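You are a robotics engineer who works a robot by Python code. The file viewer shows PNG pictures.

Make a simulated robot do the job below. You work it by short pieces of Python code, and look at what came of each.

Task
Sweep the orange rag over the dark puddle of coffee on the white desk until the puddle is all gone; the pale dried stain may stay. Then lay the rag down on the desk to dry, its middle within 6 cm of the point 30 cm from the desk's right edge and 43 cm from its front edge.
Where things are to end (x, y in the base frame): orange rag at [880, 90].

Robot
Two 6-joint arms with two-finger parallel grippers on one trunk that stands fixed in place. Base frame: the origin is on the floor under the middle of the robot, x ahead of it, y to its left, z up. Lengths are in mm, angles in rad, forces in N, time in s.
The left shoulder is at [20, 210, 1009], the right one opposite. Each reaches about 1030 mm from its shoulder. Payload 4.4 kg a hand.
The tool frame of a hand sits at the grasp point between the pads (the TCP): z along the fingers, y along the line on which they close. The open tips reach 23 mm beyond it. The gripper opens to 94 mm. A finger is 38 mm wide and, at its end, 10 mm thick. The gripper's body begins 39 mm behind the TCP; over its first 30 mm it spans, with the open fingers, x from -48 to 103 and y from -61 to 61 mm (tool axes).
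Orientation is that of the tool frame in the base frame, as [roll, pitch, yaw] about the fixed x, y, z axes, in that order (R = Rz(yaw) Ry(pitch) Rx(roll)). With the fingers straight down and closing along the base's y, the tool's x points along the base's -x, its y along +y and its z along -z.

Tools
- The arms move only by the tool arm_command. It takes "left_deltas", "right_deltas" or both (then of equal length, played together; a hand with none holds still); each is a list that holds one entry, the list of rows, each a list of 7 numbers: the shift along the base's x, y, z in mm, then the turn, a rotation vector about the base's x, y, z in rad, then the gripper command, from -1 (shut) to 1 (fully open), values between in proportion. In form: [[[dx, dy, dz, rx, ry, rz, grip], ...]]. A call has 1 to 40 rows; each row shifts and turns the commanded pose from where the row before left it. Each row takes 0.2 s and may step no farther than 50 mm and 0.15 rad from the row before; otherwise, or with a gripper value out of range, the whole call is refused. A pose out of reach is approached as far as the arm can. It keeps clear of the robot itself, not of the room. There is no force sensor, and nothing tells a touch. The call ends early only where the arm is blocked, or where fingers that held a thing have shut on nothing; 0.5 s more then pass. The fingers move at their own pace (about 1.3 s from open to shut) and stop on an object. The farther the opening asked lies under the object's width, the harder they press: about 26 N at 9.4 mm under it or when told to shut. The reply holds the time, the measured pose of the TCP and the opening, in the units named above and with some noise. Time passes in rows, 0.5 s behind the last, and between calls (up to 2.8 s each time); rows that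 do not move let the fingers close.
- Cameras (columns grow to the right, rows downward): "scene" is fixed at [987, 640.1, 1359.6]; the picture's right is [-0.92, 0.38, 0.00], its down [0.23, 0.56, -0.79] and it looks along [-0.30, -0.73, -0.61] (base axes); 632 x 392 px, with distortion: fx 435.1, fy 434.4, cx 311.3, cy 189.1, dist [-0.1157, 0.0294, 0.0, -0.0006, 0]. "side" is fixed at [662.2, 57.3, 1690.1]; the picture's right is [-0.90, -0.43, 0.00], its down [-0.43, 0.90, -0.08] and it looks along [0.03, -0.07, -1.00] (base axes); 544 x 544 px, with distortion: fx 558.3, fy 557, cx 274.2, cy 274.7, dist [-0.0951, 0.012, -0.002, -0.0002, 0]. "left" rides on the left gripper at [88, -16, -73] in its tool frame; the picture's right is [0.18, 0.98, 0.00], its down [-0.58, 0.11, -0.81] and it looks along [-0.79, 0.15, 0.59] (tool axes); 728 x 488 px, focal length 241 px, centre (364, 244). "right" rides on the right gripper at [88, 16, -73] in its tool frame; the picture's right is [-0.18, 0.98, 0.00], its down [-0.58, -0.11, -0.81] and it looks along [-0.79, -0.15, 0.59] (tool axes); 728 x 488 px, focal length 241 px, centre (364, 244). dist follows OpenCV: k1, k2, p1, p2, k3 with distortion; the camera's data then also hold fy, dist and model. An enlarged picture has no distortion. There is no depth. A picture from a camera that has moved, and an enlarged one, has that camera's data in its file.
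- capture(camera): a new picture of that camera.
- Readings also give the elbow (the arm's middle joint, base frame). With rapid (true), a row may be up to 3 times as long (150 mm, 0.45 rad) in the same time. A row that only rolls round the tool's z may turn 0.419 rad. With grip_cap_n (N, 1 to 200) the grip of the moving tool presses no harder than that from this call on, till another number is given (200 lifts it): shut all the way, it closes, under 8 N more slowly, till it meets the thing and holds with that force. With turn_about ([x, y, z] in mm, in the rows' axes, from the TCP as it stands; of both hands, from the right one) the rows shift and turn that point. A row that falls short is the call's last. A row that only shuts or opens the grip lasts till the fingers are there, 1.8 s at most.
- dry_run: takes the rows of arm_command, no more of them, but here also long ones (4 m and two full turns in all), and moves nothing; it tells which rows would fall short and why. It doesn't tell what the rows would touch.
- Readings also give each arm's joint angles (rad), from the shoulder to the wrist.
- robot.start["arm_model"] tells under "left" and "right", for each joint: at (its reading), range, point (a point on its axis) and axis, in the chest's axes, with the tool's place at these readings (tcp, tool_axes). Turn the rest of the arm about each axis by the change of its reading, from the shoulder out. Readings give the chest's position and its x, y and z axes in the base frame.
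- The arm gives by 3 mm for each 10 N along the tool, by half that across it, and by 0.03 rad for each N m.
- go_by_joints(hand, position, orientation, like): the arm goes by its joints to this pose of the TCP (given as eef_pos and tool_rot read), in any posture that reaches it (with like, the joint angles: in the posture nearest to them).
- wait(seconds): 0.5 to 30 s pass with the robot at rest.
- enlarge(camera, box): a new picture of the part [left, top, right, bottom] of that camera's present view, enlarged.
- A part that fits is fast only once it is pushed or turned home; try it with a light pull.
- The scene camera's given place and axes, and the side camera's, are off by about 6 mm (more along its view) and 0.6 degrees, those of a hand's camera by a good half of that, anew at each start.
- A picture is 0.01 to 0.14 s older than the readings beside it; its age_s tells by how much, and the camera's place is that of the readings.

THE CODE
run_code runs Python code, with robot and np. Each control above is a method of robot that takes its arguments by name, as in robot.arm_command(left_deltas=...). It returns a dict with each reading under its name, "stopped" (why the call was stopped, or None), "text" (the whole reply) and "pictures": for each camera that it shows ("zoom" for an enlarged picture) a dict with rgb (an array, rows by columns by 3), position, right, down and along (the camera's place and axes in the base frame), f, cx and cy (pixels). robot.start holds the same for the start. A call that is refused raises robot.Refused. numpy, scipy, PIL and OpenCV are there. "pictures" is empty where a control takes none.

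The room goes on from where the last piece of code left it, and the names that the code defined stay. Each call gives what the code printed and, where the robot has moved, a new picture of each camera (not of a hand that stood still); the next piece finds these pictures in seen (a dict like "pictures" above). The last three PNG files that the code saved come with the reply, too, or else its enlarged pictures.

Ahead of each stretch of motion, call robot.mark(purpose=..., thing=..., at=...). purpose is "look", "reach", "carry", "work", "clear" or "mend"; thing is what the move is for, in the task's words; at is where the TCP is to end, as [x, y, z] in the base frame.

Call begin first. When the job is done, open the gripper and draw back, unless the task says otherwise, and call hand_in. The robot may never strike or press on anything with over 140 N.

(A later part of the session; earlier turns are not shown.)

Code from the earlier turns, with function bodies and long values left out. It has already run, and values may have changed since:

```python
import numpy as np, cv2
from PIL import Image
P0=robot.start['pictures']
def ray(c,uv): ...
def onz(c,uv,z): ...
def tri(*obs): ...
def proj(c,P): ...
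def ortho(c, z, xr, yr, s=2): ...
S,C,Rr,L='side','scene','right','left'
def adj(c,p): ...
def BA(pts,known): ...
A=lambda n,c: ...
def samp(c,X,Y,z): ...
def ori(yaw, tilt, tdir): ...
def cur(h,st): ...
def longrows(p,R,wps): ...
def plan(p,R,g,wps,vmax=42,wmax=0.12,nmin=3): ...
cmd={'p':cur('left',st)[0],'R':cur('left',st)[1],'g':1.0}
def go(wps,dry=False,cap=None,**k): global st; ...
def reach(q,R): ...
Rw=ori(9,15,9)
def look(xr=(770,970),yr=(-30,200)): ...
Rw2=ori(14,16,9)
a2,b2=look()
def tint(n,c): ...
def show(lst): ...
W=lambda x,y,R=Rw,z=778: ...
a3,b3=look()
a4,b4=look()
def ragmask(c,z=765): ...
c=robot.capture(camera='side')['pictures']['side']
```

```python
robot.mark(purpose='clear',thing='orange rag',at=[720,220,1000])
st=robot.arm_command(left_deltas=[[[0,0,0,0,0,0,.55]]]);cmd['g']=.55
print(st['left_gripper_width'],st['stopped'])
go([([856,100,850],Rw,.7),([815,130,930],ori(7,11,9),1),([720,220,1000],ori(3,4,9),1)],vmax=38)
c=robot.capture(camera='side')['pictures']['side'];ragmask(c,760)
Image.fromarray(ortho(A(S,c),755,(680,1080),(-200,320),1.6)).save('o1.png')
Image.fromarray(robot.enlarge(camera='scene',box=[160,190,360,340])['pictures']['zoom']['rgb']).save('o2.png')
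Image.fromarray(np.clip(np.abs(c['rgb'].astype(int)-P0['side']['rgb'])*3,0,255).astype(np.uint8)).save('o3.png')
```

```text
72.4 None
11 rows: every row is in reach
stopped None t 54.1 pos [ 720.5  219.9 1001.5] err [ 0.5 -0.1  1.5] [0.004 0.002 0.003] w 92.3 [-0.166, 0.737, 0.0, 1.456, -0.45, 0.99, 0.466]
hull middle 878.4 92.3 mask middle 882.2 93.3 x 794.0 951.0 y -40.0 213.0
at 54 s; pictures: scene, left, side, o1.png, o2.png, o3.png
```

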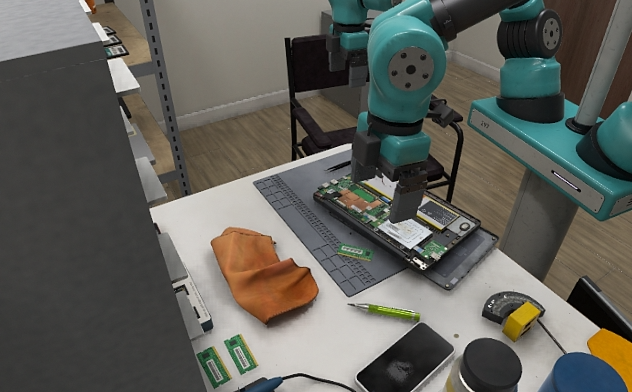

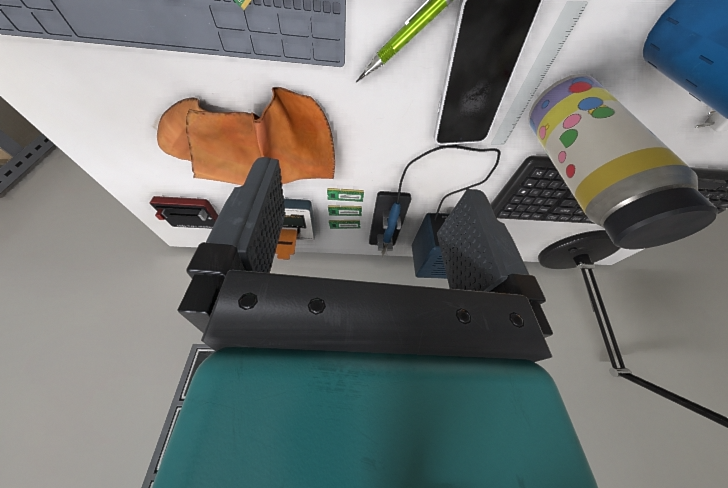

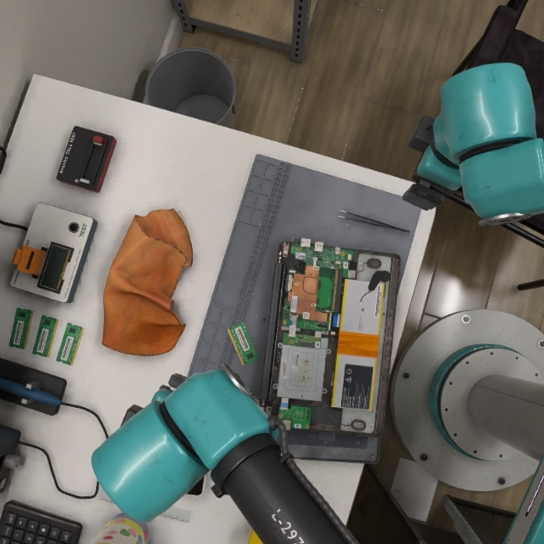

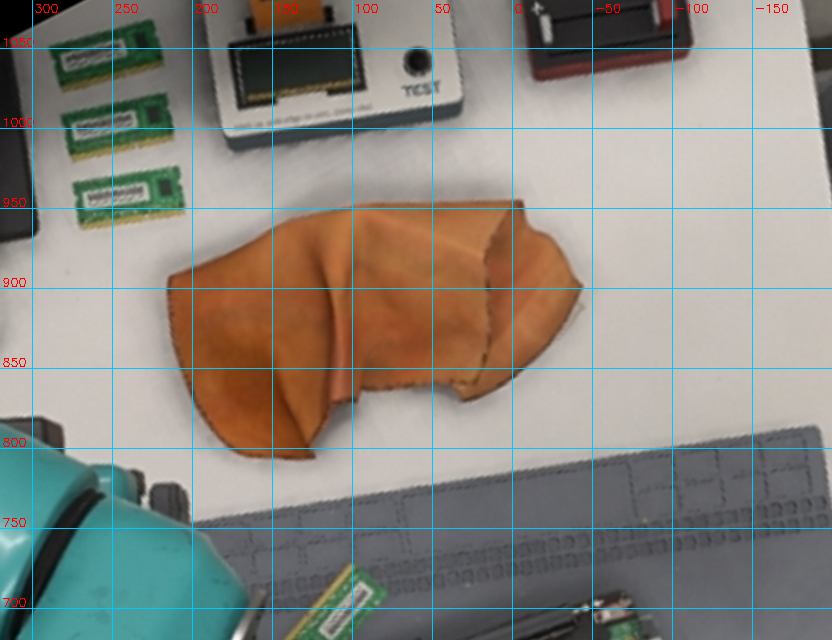

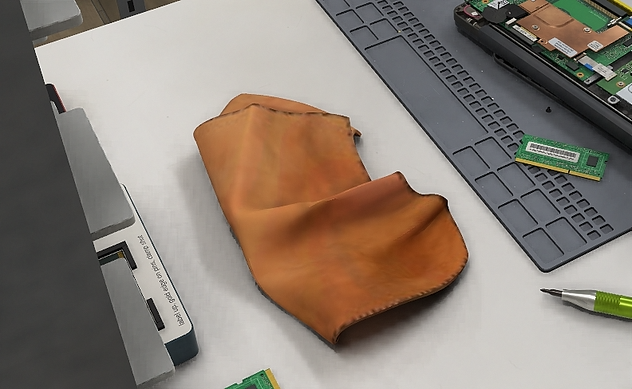

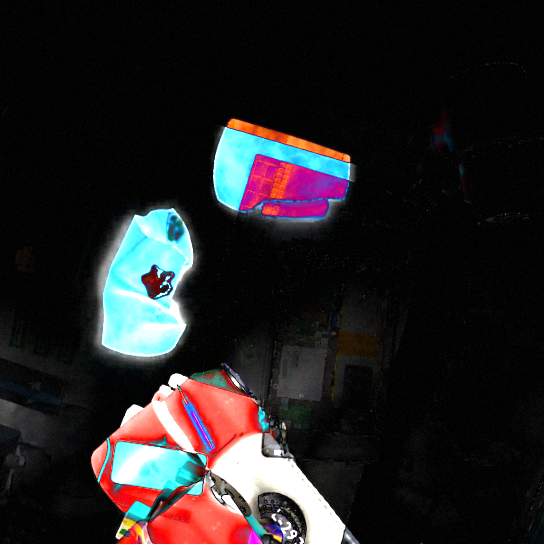

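Request:
hand_in()

```text
Handed in.
```

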